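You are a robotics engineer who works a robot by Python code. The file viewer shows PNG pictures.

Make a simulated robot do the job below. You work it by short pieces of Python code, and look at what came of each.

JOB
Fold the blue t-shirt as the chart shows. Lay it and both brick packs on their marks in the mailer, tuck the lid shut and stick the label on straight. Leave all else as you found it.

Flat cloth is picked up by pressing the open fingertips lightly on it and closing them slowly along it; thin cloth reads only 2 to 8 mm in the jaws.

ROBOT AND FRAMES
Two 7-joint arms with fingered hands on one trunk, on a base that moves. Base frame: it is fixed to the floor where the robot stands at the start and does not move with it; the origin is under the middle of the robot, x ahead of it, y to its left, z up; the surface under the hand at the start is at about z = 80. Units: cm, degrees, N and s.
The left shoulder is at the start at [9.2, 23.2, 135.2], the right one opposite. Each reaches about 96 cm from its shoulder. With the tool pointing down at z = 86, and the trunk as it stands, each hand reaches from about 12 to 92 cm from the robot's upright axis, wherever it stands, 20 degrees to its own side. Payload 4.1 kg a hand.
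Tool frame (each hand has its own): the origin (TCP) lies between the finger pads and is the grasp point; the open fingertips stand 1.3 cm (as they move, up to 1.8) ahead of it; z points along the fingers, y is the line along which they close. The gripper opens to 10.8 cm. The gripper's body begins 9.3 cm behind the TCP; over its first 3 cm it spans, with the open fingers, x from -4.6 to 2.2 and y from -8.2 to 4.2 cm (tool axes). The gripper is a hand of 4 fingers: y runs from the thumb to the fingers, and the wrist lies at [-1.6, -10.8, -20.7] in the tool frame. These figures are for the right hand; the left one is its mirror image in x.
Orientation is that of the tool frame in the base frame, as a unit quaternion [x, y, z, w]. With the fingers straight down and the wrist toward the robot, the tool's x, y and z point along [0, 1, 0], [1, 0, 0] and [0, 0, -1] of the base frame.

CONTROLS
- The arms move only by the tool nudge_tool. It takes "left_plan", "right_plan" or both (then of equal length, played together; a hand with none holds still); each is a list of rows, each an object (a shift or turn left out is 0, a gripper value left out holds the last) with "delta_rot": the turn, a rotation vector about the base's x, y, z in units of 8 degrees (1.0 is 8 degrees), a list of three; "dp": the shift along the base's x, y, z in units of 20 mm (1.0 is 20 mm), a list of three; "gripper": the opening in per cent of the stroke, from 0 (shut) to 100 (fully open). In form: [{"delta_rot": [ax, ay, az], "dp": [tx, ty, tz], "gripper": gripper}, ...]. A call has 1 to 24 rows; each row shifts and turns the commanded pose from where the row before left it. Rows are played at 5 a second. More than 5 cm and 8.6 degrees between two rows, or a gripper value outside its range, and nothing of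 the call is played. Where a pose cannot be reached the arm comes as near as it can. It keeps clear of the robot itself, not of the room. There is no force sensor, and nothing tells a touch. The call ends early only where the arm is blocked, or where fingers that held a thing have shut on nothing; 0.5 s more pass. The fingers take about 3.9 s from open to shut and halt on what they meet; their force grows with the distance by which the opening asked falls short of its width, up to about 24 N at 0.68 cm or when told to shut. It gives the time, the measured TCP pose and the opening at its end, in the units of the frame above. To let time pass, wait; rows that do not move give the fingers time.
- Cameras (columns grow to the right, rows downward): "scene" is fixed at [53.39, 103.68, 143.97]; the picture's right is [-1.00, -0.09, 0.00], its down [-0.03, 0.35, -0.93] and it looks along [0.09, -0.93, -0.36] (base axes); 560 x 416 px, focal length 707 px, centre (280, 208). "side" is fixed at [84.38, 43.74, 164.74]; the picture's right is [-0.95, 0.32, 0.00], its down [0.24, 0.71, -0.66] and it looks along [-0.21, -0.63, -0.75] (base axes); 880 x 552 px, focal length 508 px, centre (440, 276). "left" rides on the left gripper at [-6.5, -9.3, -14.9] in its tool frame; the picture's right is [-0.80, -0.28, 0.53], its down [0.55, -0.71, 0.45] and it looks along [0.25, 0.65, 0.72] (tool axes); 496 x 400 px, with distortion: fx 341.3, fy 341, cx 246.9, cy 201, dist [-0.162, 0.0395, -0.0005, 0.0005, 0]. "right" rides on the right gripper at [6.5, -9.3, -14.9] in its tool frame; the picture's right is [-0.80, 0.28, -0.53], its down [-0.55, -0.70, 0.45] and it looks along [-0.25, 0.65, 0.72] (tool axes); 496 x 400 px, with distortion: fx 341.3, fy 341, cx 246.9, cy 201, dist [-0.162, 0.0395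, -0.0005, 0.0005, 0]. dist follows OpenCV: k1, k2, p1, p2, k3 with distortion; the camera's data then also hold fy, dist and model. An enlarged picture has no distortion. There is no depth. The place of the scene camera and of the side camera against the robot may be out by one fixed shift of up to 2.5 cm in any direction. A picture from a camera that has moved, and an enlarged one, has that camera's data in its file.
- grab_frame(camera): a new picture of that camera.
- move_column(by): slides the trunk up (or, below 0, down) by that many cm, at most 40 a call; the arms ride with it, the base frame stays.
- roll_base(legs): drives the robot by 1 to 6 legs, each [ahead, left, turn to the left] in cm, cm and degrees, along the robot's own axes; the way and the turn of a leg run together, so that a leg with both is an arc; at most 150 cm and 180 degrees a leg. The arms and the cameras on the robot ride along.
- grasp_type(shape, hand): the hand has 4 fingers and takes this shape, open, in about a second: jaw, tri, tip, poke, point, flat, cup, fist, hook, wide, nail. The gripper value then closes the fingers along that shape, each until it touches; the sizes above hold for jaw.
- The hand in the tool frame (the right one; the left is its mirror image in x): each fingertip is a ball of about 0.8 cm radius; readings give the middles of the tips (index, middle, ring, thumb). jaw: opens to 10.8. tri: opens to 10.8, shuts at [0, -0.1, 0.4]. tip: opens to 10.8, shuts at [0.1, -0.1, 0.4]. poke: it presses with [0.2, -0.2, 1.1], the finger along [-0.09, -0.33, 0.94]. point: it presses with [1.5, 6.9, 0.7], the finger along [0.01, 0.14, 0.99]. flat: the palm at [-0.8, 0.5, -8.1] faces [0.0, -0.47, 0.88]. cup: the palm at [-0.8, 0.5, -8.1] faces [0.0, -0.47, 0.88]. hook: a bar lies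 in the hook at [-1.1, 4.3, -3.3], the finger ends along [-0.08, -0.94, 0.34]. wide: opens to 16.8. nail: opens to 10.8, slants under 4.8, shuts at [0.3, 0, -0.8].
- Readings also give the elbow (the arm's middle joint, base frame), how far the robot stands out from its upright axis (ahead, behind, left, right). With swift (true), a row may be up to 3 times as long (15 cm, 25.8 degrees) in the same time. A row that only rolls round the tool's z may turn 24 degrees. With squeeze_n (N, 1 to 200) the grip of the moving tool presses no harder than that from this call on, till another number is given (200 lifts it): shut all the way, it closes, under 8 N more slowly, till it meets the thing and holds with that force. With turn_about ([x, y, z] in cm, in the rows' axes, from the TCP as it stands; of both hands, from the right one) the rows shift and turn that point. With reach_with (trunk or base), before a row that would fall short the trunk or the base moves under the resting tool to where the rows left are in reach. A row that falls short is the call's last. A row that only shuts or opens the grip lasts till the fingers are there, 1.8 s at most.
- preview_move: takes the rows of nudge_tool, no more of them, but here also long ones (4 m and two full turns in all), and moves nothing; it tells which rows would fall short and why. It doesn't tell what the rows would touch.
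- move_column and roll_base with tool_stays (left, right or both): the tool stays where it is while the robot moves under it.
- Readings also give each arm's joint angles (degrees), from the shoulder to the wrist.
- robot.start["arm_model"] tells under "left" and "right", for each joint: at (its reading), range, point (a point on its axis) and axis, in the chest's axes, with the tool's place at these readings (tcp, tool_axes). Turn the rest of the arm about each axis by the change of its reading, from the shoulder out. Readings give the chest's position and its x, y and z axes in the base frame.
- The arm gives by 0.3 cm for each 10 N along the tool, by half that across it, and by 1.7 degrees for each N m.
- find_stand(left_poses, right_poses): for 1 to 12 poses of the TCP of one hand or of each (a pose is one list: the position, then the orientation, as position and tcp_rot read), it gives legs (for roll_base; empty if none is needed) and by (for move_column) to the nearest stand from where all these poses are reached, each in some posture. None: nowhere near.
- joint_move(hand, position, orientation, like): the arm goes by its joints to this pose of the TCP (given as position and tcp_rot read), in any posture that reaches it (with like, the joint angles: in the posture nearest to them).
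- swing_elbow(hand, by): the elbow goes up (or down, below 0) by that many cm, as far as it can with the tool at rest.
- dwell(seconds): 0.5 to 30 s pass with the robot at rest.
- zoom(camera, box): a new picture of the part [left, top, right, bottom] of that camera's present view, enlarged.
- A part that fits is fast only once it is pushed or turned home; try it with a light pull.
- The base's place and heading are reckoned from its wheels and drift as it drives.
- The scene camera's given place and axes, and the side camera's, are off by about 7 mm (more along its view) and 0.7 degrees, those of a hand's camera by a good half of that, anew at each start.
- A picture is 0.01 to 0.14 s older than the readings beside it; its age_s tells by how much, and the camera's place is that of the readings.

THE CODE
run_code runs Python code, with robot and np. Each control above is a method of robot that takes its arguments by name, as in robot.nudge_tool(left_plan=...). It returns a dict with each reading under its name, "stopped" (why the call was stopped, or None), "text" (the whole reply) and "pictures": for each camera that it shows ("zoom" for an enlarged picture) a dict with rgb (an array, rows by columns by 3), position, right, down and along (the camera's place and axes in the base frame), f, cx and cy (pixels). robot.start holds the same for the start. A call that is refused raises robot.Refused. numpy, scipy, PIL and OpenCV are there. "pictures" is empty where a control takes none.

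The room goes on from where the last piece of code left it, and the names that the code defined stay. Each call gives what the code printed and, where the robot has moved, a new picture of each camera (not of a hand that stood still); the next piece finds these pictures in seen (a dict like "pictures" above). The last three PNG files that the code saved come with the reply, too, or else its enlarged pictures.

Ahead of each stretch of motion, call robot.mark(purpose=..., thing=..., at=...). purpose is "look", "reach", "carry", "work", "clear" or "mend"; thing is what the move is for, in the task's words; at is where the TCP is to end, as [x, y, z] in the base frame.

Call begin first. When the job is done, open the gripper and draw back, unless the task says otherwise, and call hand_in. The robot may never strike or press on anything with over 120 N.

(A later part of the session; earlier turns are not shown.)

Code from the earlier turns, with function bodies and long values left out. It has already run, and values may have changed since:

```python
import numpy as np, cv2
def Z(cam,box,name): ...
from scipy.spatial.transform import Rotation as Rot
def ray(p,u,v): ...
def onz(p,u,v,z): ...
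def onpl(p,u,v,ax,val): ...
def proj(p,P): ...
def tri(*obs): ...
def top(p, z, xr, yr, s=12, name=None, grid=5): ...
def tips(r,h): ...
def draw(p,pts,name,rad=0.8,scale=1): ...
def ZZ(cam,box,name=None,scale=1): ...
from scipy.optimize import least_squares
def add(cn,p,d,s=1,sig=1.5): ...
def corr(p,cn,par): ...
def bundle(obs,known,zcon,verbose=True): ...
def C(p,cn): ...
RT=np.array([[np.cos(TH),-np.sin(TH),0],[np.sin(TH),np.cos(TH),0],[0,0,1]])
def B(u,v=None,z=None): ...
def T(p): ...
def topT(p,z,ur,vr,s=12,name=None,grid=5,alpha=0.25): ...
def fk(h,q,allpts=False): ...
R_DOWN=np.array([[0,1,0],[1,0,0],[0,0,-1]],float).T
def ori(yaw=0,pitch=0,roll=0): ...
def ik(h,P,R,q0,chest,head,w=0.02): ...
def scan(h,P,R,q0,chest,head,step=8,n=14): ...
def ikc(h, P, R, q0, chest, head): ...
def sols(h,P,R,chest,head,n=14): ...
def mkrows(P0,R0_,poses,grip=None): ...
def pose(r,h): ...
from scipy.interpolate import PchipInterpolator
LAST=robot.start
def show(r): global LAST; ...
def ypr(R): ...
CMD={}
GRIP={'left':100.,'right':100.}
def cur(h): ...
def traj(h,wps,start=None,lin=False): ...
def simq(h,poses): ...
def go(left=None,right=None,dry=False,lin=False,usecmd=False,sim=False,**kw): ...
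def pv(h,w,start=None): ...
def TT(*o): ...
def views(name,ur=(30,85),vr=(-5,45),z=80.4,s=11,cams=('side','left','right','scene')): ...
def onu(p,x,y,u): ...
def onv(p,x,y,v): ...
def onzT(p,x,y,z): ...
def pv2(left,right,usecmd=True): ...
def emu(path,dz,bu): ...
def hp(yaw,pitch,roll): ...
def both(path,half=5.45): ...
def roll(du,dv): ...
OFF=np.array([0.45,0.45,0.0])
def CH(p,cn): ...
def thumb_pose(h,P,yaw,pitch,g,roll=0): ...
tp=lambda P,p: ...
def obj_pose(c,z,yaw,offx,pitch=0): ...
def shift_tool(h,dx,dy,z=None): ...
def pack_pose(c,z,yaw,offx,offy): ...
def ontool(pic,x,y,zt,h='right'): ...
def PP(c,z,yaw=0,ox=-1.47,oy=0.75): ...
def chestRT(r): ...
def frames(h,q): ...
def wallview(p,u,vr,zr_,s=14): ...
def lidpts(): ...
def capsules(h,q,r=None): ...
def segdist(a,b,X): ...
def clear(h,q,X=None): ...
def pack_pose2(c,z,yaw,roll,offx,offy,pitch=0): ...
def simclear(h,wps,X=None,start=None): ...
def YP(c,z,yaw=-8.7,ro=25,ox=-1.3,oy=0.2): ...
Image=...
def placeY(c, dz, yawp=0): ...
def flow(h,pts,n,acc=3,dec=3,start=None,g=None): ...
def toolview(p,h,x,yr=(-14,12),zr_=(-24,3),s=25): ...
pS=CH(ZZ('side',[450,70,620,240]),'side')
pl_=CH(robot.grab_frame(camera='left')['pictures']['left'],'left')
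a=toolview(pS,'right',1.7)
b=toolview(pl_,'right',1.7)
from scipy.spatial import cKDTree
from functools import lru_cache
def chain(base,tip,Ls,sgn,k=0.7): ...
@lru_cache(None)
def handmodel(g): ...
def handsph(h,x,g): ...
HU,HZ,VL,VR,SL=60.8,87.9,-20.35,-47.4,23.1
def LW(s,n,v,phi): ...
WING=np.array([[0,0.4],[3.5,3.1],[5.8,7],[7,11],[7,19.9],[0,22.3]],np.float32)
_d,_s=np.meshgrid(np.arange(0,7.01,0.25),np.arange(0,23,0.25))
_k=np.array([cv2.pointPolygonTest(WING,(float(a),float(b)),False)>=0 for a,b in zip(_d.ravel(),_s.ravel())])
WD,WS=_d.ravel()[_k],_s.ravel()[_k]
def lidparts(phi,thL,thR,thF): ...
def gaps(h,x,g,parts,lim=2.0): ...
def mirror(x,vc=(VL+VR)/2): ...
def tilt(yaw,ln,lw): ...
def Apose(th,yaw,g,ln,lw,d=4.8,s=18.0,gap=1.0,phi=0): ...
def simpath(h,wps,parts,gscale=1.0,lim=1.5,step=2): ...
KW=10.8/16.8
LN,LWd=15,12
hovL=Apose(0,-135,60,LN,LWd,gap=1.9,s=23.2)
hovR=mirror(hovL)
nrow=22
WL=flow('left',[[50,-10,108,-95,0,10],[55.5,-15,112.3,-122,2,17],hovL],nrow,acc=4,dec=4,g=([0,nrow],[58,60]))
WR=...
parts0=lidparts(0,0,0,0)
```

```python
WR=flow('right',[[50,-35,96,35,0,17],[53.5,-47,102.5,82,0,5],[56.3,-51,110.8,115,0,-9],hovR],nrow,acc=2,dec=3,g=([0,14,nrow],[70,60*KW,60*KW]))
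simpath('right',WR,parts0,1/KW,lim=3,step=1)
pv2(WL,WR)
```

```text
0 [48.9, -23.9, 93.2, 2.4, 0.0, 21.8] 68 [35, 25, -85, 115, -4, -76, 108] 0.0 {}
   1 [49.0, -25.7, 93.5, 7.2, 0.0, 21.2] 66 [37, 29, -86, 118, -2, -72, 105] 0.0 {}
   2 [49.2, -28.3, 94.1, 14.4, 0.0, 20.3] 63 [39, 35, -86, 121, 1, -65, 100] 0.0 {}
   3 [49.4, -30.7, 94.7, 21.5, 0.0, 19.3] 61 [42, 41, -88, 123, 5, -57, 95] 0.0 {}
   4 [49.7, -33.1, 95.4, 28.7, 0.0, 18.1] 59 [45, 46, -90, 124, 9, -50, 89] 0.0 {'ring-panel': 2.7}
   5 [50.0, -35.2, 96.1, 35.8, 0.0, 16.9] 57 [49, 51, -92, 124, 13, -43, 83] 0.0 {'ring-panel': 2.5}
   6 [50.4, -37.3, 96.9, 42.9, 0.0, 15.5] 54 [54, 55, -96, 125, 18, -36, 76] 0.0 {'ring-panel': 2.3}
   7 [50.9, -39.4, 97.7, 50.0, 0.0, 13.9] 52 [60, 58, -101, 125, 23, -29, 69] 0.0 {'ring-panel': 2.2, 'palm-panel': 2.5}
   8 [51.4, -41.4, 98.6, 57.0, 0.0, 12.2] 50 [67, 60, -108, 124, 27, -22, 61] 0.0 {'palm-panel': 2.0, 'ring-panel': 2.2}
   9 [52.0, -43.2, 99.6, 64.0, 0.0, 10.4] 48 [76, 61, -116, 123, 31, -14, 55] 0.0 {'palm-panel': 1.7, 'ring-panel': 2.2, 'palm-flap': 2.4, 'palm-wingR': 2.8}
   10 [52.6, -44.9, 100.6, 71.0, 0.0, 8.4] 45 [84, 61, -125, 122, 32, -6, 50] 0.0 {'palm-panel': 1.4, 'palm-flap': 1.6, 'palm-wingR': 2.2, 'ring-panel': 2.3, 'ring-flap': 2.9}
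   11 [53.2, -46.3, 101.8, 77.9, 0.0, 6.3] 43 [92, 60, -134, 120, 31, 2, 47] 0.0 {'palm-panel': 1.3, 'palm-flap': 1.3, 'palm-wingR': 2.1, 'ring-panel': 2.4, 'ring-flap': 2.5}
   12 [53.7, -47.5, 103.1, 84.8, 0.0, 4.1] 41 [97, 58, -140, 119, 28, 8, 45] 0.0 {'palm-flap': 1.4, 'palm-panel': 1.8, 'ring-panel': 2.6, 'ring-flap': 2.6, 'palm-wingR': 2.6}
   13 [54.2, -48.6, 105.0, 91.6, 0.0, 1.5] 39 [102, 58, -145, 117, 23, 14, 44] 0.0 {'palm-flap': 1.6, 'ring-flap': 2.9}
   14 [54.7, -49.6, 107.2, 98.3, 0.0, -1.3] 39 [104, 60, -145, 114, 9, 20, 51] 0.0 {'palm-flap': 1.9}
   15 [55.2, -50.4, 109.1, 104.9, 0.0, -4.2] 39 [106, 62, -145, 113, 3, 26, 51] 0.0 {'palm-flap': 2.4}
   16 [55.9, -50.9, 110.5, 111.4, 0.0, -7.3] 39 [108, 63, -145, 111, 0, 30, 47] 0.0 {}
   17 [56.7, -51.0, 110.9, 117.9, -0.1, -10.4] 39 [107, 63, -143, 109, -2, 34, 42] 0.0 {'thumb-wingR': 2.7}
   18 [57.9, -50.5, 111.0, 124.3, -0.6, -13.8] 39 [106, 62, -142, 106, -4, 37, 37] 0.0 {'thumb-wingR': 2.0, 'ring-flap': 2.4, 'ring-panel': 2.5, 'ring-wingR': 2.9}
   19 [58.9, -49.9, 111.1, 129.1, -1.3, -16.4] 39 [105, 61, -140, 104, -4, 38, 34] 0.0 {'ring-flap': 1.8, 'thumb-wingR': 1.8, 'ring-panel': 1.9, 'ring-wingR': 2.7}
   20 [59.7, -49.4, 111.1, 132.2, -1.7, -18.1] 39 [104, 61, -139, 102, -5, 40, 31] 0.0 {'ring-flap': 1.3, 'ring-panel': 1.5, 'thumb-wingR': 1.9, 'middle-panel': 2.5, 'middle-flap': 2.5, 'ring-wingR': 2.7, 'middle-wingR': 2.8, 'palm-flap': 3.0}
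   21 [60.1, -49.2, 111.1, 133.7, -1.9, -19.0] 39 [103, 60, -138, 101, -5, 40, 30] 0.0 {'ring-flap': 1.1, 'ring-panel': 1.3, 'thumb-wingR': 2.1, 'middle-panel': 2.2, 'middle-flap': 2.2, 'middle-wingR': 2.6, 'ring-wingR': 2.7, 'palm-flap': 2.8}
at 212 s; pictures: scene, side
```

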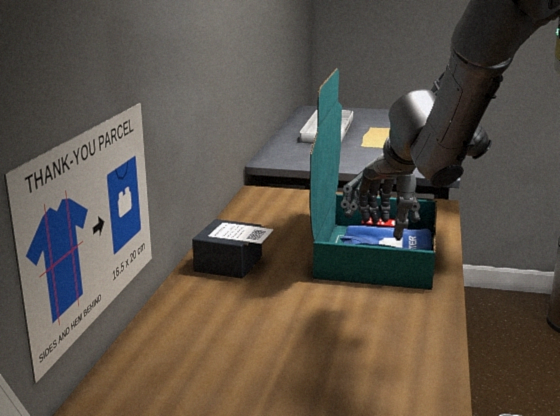

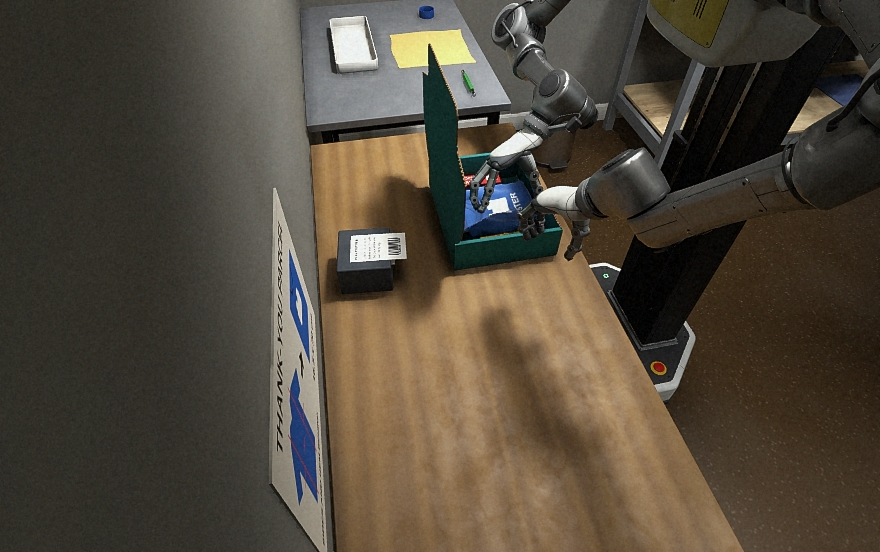

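```python
WR=flow('right',[[49,-35,96,35,0,14],[52.2,-47.5,102.5,82,0,1],[55.6,-51.3,111.0,115,0,-10],hovR],nrow,acc=2,dec=3,g=([0,14,nrow],[70,60*KW,60*KW]))
simpath('right',WR,parts0,1/KW,lim=2.5,step=3)
robot.mark(purpose='reach',thing='side wings of the mailer lid',at=B(hovR[:3]).round(1).tolist())
r=go(left=WL,right=WR,usecmd=True,lin=True)
if r:
    zs_=ZZ('side',[370,20,540,230],'zs',1.5); zc_=ZZ('scene',[260,40,400,200],'zc',2)
```

```text
2 [48.9, -28.1, 94.0, 14.1, 0.0, 19.0] 63 [39, 34, -87, 121, 1, -67, 100] 0.0 {}
   5 [49.0, -35.0, 96.0, 35.1, 0.0, 14.0] 57 [48, 49, -92, 126, 11, -49, 83] 0.0 {}
   8 [50.0, -41.4, 98.5, 56.0, 0.0, 8.5] 50 [62, 60, -104, 128, 22, -30, 62] 0.0 {}
   11 [51.7, -46.6, 101.6, 76.8, 0.0, 2.6] 43 [85, 64, -126, 126, 30, -9, 42] 0.0 {}
   14 [53.5, -49.9, 107.0, 97.4, 0.0, -3.8] 39 [104, 63, -145, 119, 12, 15, 46] 0.0 {}
   17 [56.0, -51.2, 111.0, 117.7, -0.1, -11.1] 39 [107, 64, -144, 110, -3, 32, 42] 0.0 {}
   20 [59.6, -49.5, 111.1, 132.2, -1.7, -18.2] 39 [104, 61, -139, 102, -5, 40, 31] 0.0 {'ring-flap': 1.4, 'ring-panel': 1.5, 'thumb-wingR': 1.9}
   21 [60.1, -49.2, 111.1, 133.7, -1.9, -19.0] 39 [103, 60, -138, 101, -5, 40, 30] 0.0 {'ring-flap': 1.1, 'ring-panel': 1.3, 'thumb-wingR': 2.1, 'middle-panel': 2.2, 'middle-flap': 2.2}
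t=217.6 stopped=None
left: T[59.98, -17.96, 111.09] yaw -133.0 z[0.262, -0.203, -0.944] gap 6.4 q[91, 62, -116, 97, -27, 45, 49] elbow[42.0, 15.0, 148.0]
      tips [[-0.93, 3.88, 0.41], [1.01, 4.01, 0.44], [2.86, 3.98, -0.09], [0.39, -3.99, 0.26]]
right: T[59.94, -49.48, 110.97] yaw 132.7 z[0.256, 0.207, -0.944] gap 6.48 q[97, 64, -127, 100, -17, 42, 40] elbow[43.0, -80.0, 151.0]
      tips [[0.89, 4.0, 0.49], [-1.02, 4.01, 0.4], [-2.71, 4.07, -0.04], [-0.44, -4.01, 0.23]]
base [0.67, -33.26, -6.1] chest [1.03, -33.67, 138.92] out [64.0, 29.0, 56.0, 56.0]
at 218 s; pictures: scene, right, left, side, zs.png, zc.png
```

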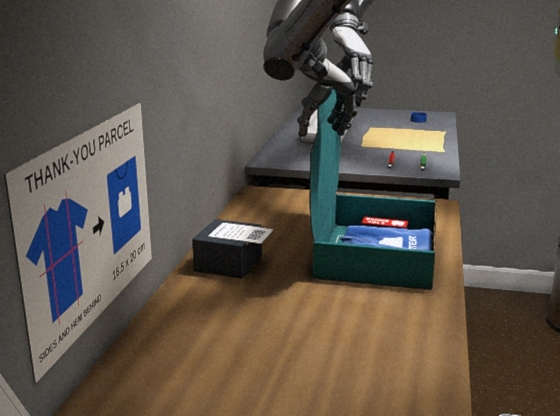

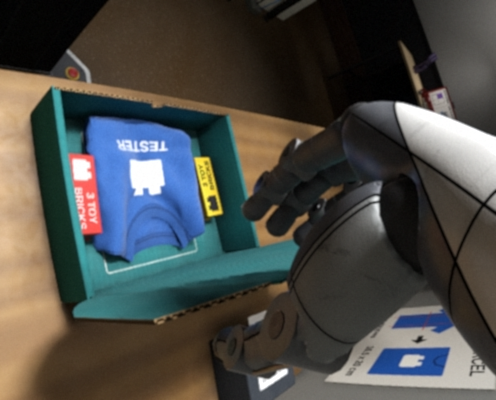

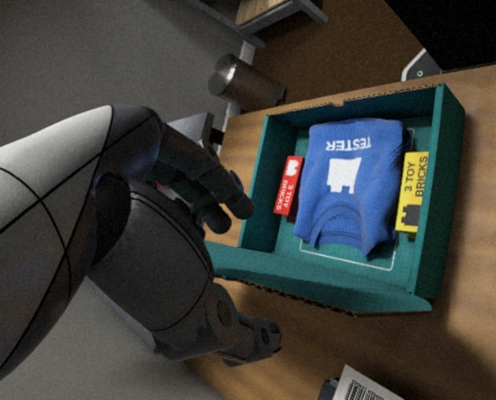

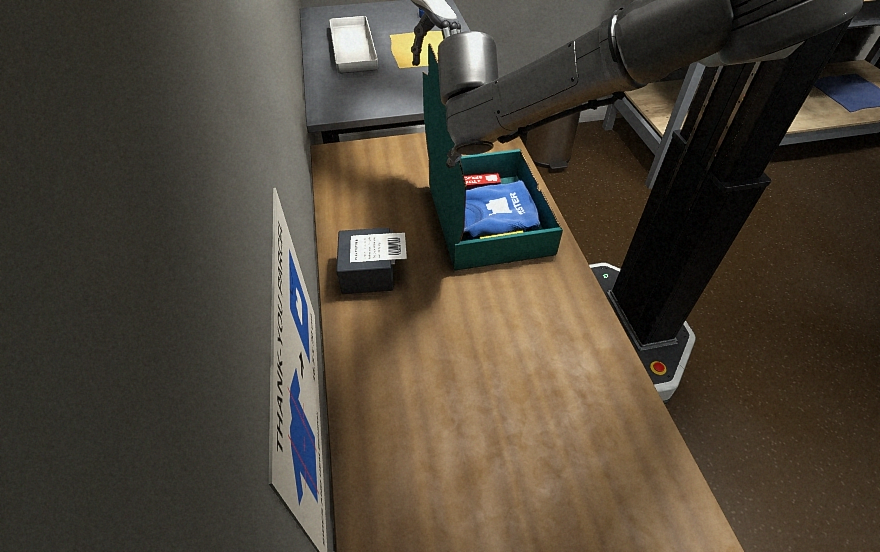

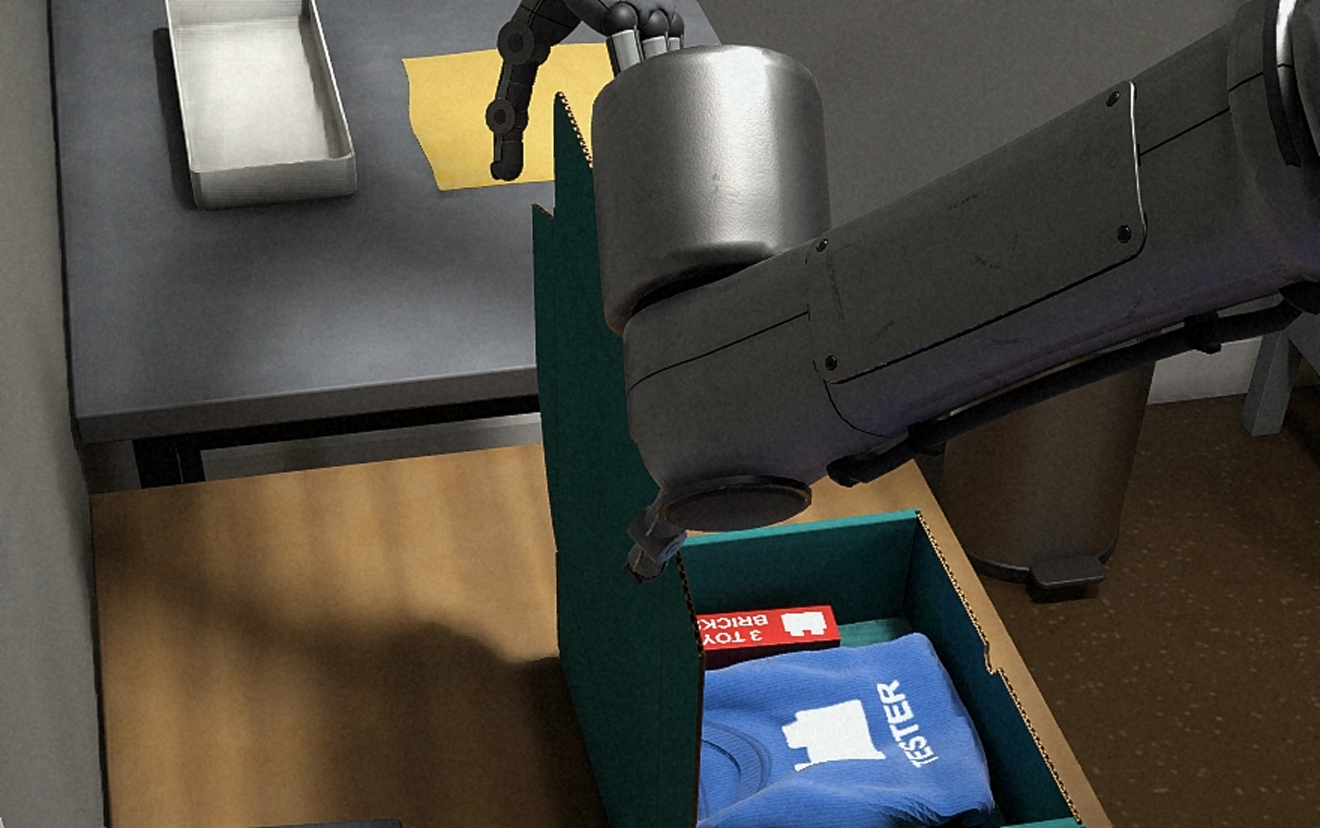

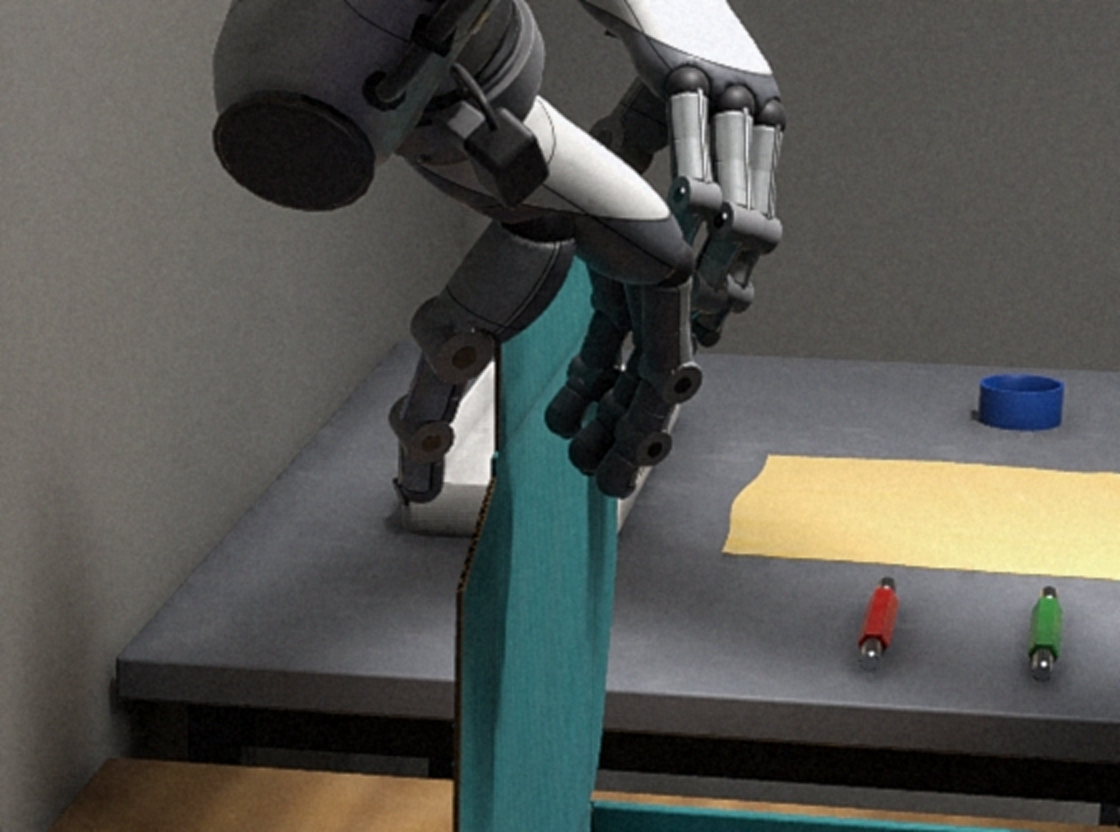

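```python
zl=CH(ZZ('left',[230,70,480,330]),'left'); zr=CH(ZZ('right',[20,70,300,340]),'right')
def outline(phi,thL,thR,thF):
    o=[LW(np.array([0,SL,SL,0,0]),0,np.array([VL,VL,VR,VR,VL]),phi)]
    t=np.radians(thF); d=np.array([0,7.3,7.3,0]); o.append(LW(SL+d*np.cos(t),d*np.sin(t),np.array([VL-.2,VL-.2,VR+.2,VR+.2]),phi))
    for th,v0,sg in((thL,VL,1),(thR,VR,-1)):
        t=np.radians(th); o.append(LW(WING[:,1],WING[:,0]*np.sin(t),v0+sg*WING[:,0]*np.cos(t),phi))
    return o
BOX=[np.array([[37.8,-19.8,87.9],[60.8,-19.8,87.9],[60.8,-47.9,87.9],[37.8,-47.9,87.9],[37.8,-19.8,87.9]])]
def over(p,lines,sc=2,col=(255,255,0),name=None):
    im=cv2.resize(p['rgb'],None,fx=sc,fy=sc,interpolation=cv2.INTER_CUBIC).copy()
    for Ln in lines:
        Ln=np.array(Ln); Q=np.vstack([np.linspace(Ln[i],Ln[i+1],12) for i in range(len(Ln)-1)])
        W_=B(Q); ok=((W_-p['position'])@np.array(p['along']))>2
        uv=(proj(p,W_)+0.5)*sc
        for (a,b),k in zip(uv,ok):
            if k and abs(a)<5000 and abs(b)<5000: cv2.circle(im,(int(a),int(b)),1,col,-1)
    if name: Image.fromarray(im).save(name+'.png')
    return im
over(zl,outline(0,0,0,0)+BOX,name='ol'); over(zr,outline(0,0,0,0)+BOX,name='or')
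a=topT(zl,83.0,(35,63),(-51,-17),s=20); b=topT(zr,83.0,(35,63),(-51,-17),s=20)
Image.fromarray(np.hstack([a,b])).save('top.png')
```

```text
at 218 s; pictures: ol.png, or.png, top.png
```

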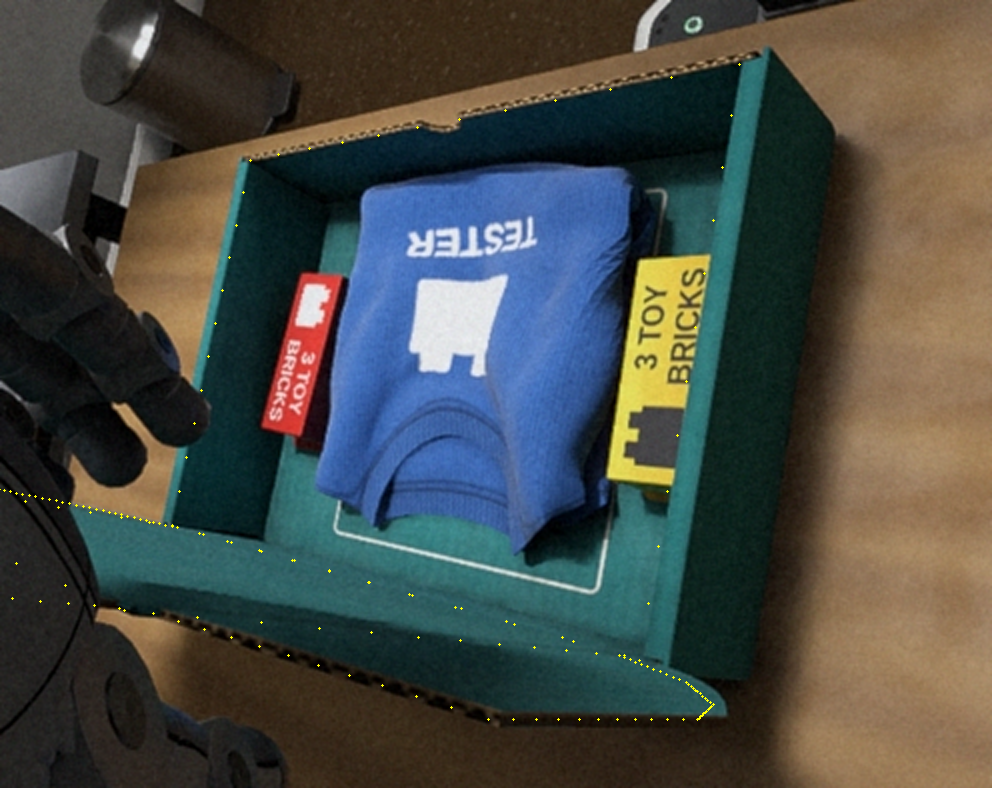

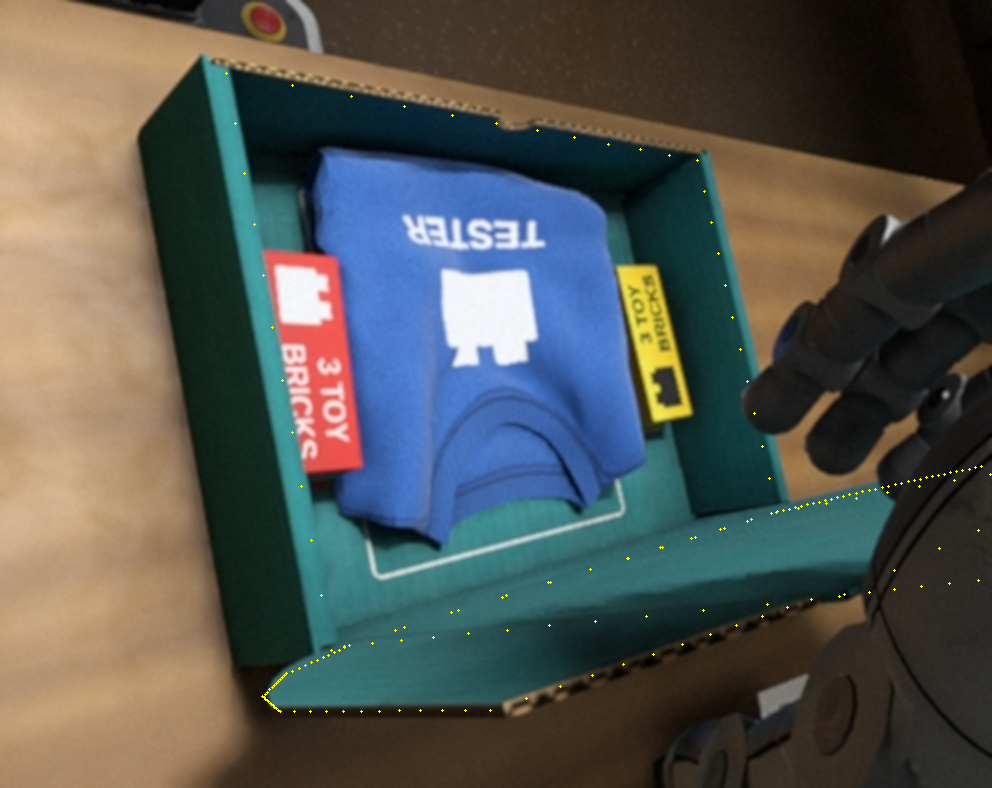

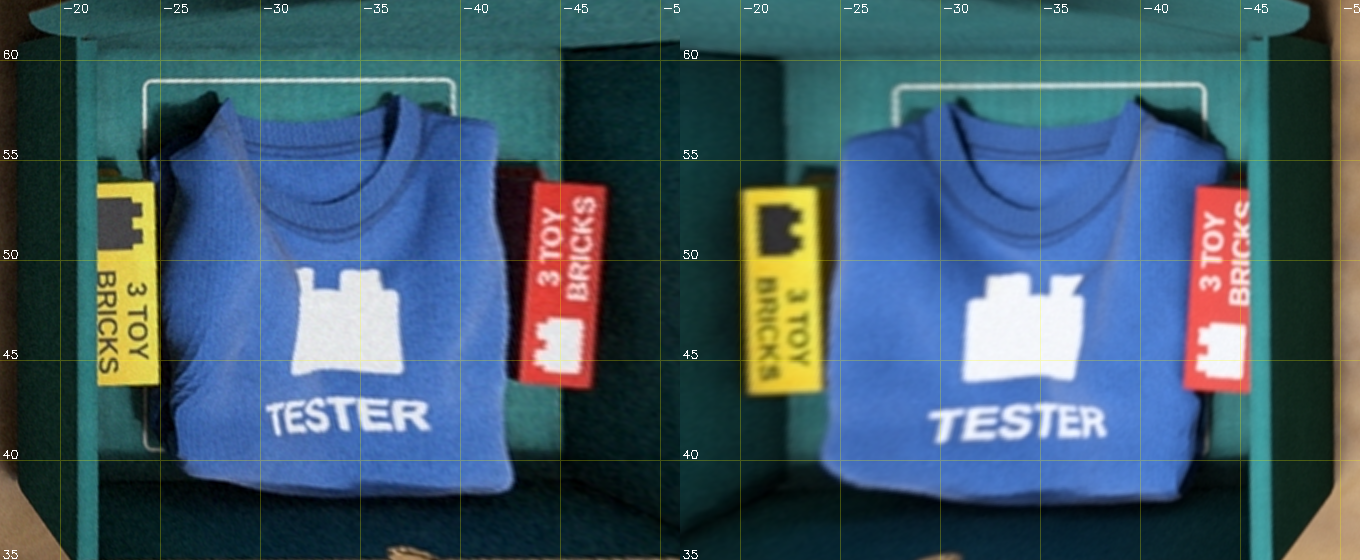

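```python
zc_=ZZ('scene',[385,190,455,270],'zc',2); zs_=ZZ('side',[500,150,575,240],'zs',1.5)
zl2=CH(ZZ('left',[290,85,450,180],'zl',2),'left')
print('mark',[onzT(zl,x/2,y/2,80.27).round(2) for x,y in [(335,533),(598,593),(665,191)]],[onzT(zr,x/2,y/2,80.27).round(2) for x,y in [(375,578),(625,513)]])
```

```text
mark [array([ 59.24, -41.87,  80.27]), array([ 59.05, -25.47,  80.27]), array([ 39.52, -25.61,  80.27])] [array([ 58.89, -41.76,  80.27]), array([ 58.85, -25.16,  80.27])]
at 218 s; pictures: zc.png, zs.png, zl.png
```

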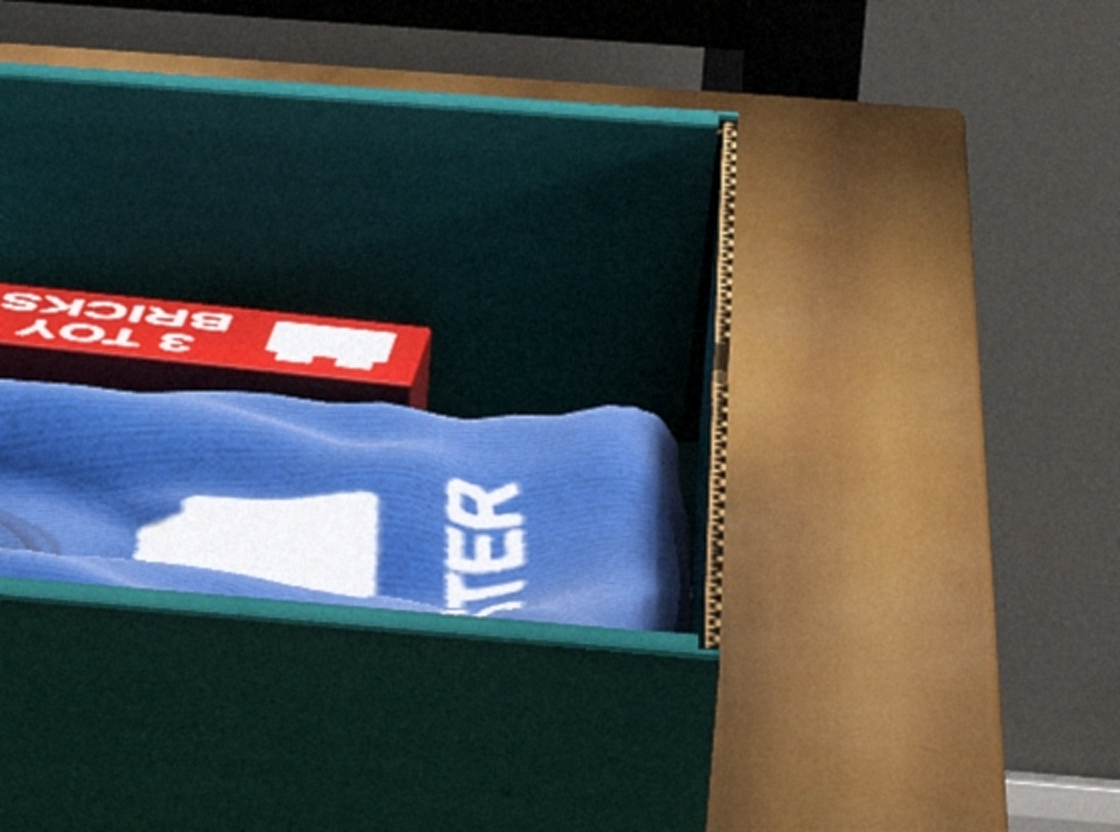

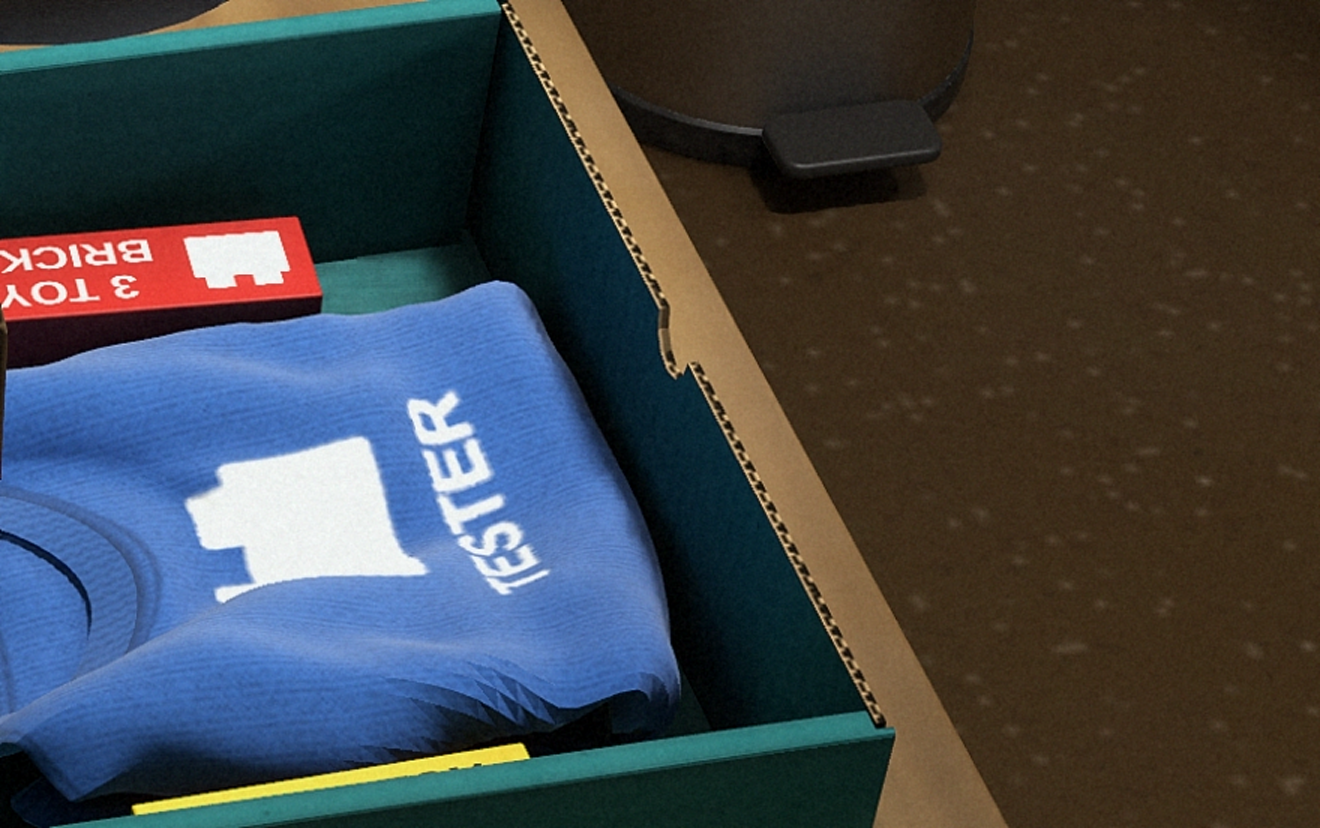

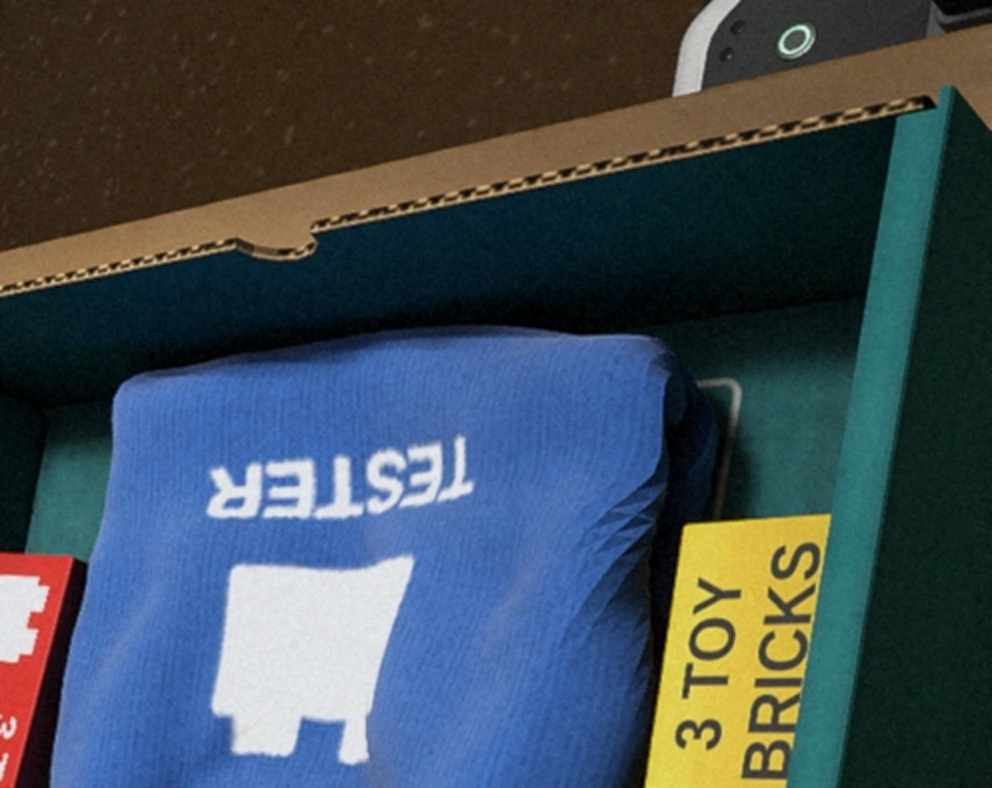

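```python
keys=np.array([ # row, th, yaw, g, ln, d, s, gap
 [0,0,-135,60,15,4.8,23.2,1.9],[4,0,-135,60,15,4.8,18.2,1.9],[7,8,-128,47,15,4.9,18,1.0],[10,35,-107,34,16,4.9,18,1.0],[13,65,-89,32,18,5.0,18,1.0],[16,95,-79,32,21,5.0,18,1.0],[19,112,-75,32,23,5.1,18,1.0]])
f=PchipInterpolator(keys[:,0],keys[:,1:],axis=0); K=f(np.arange(1,20))
WL=[(1,Apose(k[0],k[1],k[2],k[3],LWd,d=k[4],s=k[5],gap=k[6]),float(k[2])) for k in K]
WR=[(1,mirror(x),g*KW) for n,x,g in WL]
pf=lambda i:lidparts(0,K[i][0],K[i][0],0)
simpath('left',WL,pf,lim=1.2,step=1)
go(left=WL,right=WR,usecmd=True,lin=True,dry=True)
```

```text
0 [60.1, -17.7, 109.3, -133.7, -1.9, 19.0] 60 [89, 60, -116, 95, -26, 45, 48] 0.0 {'thumb-wingL': 1.0, 'ring-panel': 1.1}
   1 [60.1, -17.7, 107.7, -133.7, -1.9, 19.0] 60 [87, 59, -116, 94, -26, 44, 47] 0.0 {'thumb-wingL': 0.9, 'ring-panel': 1.1}
   2 [60.1, -17.7, 106.6, -133.7, -1.9, 19.0] 60 [86, 58, -116, 94, -26, 43, 46] 0.0 {'thumb-wingL': 0.8, 'ring-panel': 1.1, 'palm-flap': 1.2}
   3 [60.1, -17.7, 106.1, -133.7, -1.9, 19.0] 60 [86, 58, -116, 93, -26, 43, 45] 0.0 {'thumb-wingL': 0.8, 'ring-panel': 1.1, 'palm-flap': 1.2}
   4 [59.9, -17.6, 106.0, -132.6, -1.6, 19.1] 58 [86, 58, -116, 94, -26, 42, 46] 0.0 {'thumb-wingL': 0.7, 'ring-panel': 1.1}
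   5 [59.5, -17.4, 106.1, -129.9, -0.7, 19.1] 52 [85, 59, -116, 95, -26, 41, 47] 0.0 {'thumb-wingL': 0.2, 'ring-panel': 1.1}
   6 [59.3, -17.3, 106.1, -126.3, 0.5, 19.1] 47 [84, 61, -116, 97, -25, 39, 48] 0.0 {'thumb-wingL': 0.0, 'ring-panel': 0.9}
   7 [59.1, -17.3, 106.2, -120.4, 2.3, 19.1] 42 [83, 62, -115, 99, -23, 35, 50] 0.0 {'thumb-wingL': 0.0, 'ring-panel': 0.5, 'ring-wingL': 1.0}
   8 [58.7, -17.4, 106.3, -112.1, 4.9, 19.0] 37 [81, 64, -114, 102, -21, 29, 53] 0.0 {'thumb-wingL': 0.0, 'ring-panel': 0.2, 'ring-wingL': 0.6}
   9 [58.3, -17.7, 106.4, -104.1, 7.3, 18.6] 34 [79, 66, -113, 106, -19, 23, 56] 0.0 {'thumb-wingL': 0.0, 'ring-panel': 0.2, 'ring-wingL': 0.6}
   10 [57.8, -18.1, 106.5, -97.2, 9.3, 18.1] 33 [77, 68, -111, 110, -18, 16, 58] 0.0 {'thumb-wingL': 0.0, 'ring-panel': 0.3, 'ring-wingL': 0.7}
   11 [57.3, -18.7, 106.6, -90.5, 11.3, 17.7] 32 [74, 69, -109, 113, -17, 10, 60] 0.0 {'thumb-wingL': 0.0, 'ring-panel': 0.5, 'ring-wingL': 0.9}
   12 [56.9, -19.3, 106.7, -85.1, 12.9, 17.4] 32 [72, 69, -107, 116, -16, 4, 62] 0.0 {'thumb-wingL': 0.0, 'ring-panel': 0.7}
   13 [56.6, -20.1, 106.7, -80.7, 14.3, 17.3] 32 [69, 69, -105, 119, -16, -2, 64] 0.0 {'thumb-wingL': 0.0, 'ring-panel': 0.9}
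   14 [56.4, -21.0, 106.8, -77.0, 15.5, 17.5] 32 [67, 69, -104, 121, -16, -7, 65] 0.0 {'thumb-wingL': 0.0, 'ring-panel': 0.9}
   15 [56.4, -21.7, 106.8, -74.2, 16.5, 17.7] 32 [66, 68, -102, 122, -17, -11, 66] 0.0 {'thumb-wingL': 0.0, 'ring-panel': 0.9}
   16 [56.4, -22.3, 106.8, -72.1, 17.3, 17.9] 32 [64, 67, -101, 123, -17, -14, 67] 0.0 {'thumb-wingL': 0.0, 'ring-panel': 0.9, 'ring-flap': 1.2}
   17 [56.4, -22.8, 106.9, -70.5, 18.0, 18.1] 32 [64, 66, -100, 123, -18, -16, 68] 0.0 {'thumb-wingL': 0.0, 'ring-panel': 0.8, 'ring-flap': 1.1}
   18 [56.5, -23.2, 106.9, -69.5, 18.4, 18.4] 32 [63, 66, -100, 124, -18, -18, 68] 0.0 {'thumb-wingL': 0.0, 'ring-panel': 0.7, 'ring-flap': 1.0}
left 19 rows, max step 1.84 cm 7.9 deg
right 19 rows, max step 1.84 cm 7.9 deg
PREVIEW: every row is in reach
left fingertips at the last pose, as now bent (base frame): [[52.7, -34.4, 107.4], [54.4, -34.2, 108.0], [56.0, -33.6, 108.9], [52.9, -26.7, 105.5]]
right fingertips at the last pose, as now bent (base frame): [[51.1, -46.7, 107.2], [52.7, -47.6, 107.9], [54.0, -48.3, 108.8], [49.3, -54.4, 105.4]]
at 218 s; pictures: scene, side
```

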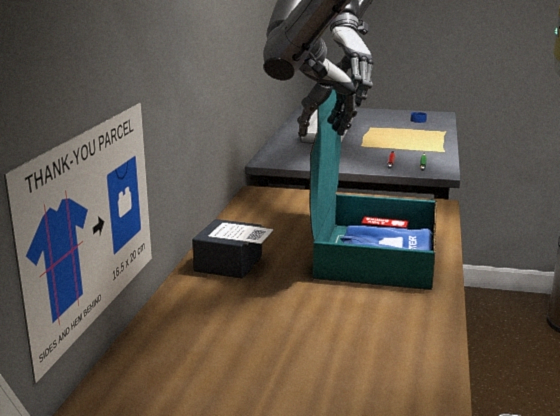

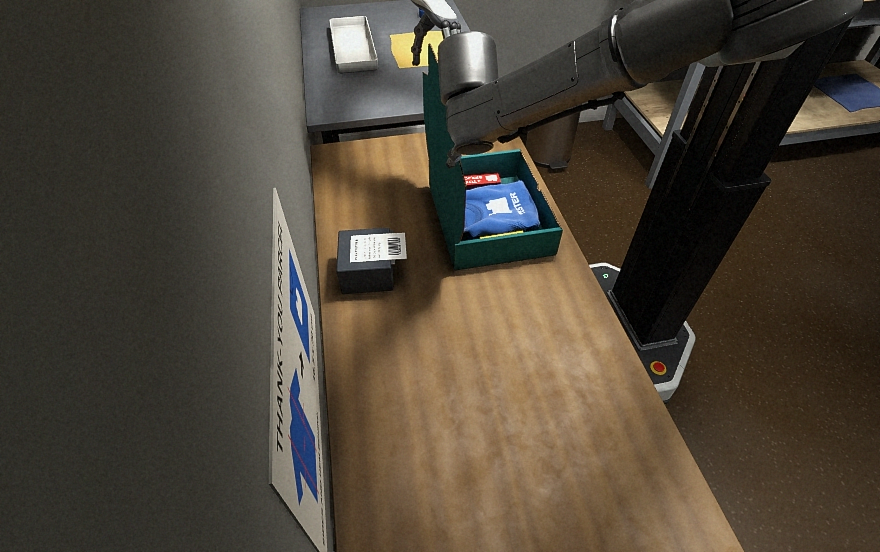

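```python
E2=np.array([0.13,0.27,0.05,0,0,0])
def fix(W): return [(n,list(np.array(x)+E2),g) for n,x,g in W]
robot.mark(purpose='work',thing='side wings of the mailer lid',at=B(WR[-1][1][:3]).round(1).tolist())
r=go(left=fix(WL),right=fix(WR),usecmd=True,lin=True,squeeze_n=8)
if r:
    zc_=ZZ('scene',[270,50,450,300],'zc',2)
```

```text
t=221.8 stopped=stopped in row 17 (left hand): the held thing left the tool; the commanded pose is now the measured one
left: T[56.39, -21.9, 106.81] yaw -76.9 z[0.363, -0.184, -0.914] gap 3.32 q[64, 69, -101, 124, -17, -14, 67] elbow[36.0, 21.0, 137.0]
      tips [[-0.86, 2.53, 0.52], [0.94, 2.5, 0.39], [2.72, 2.62, 0.13], [0.23, -2.74, 0.27]]
right: T[56.35, -45.02, 106.76] yaw 77.3 z[0.368, 0.192, -0.91] gap 3.51 q[56, 72, -93, 127, -6, -16, 52] elbow[35.0, -89.0, 135.0]
      tips [[0.87, 2.5, 0.47], [-0.97, 2.59, 0.44], [-2.79, 2.59, 0.03], [-0.25, -2.67, 0.31]]
base [0.67, -33.26, -6.1] chest [0.91, -33.67, 138.92] out [56.0, 29.0, 62.0, 64.0]
at 222 s; pictures: scene, right, left, side, zc.png
```

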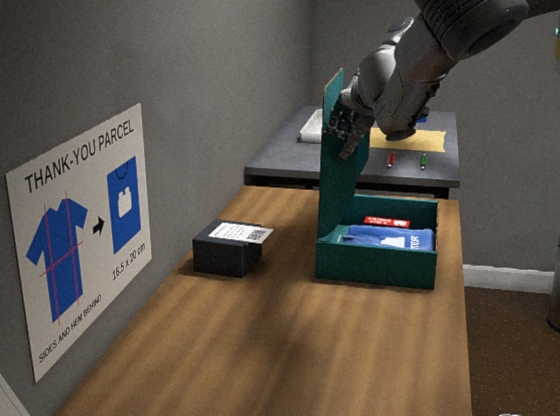

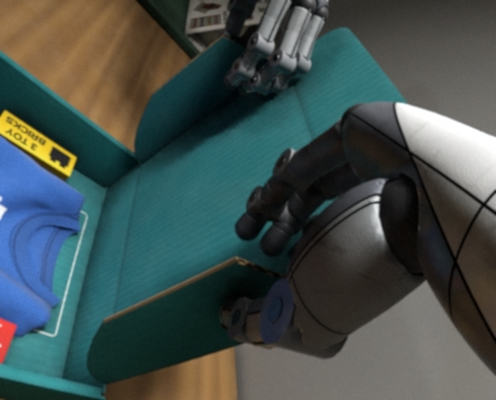

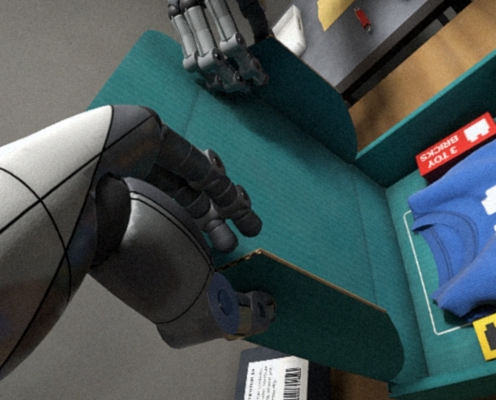

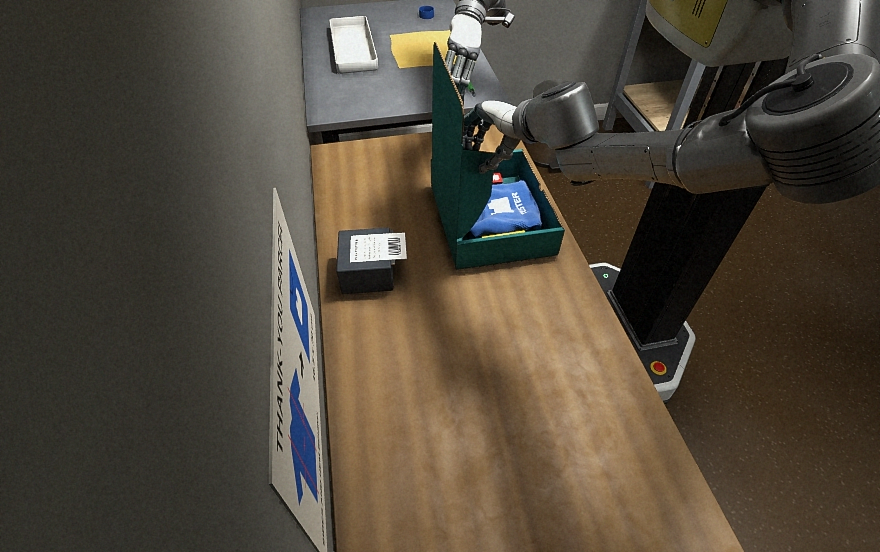

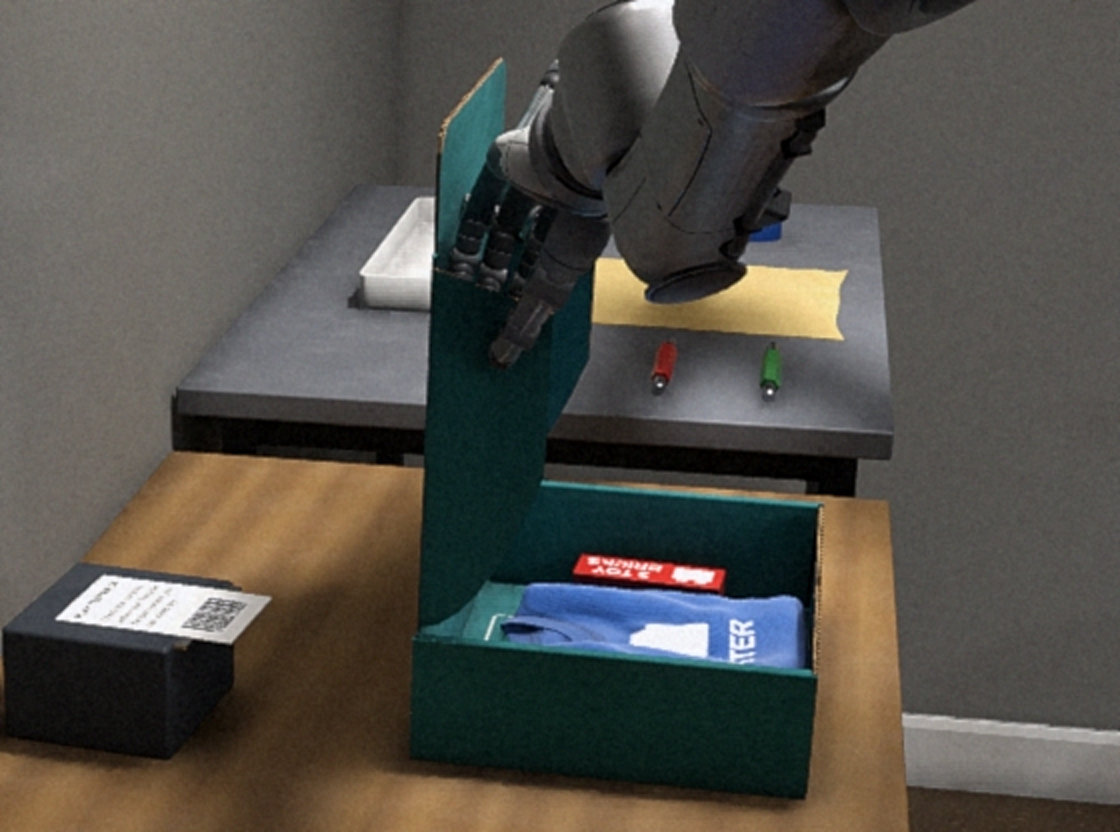

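```python
for h in('left','right'): CMD[h]=np.array(cur(h))
zs_=CH(ZZ('side',[430,150,580,290],'zs',1.5),'side')
pl_=CH(ZZ('left',[150,0,496,400]),'left'); pr_=CH(ZZ('right',[0,0,350,400]),'right')
HU=60.3
o=outline(2,97,97,0)+[BOX[0]+[-0.5,0,0]]
over(pl_,o,name='ol'); over(pr_,o,name='or')
```

```text
at 222 s; pictures: zs.png, ol.png, or.png
```

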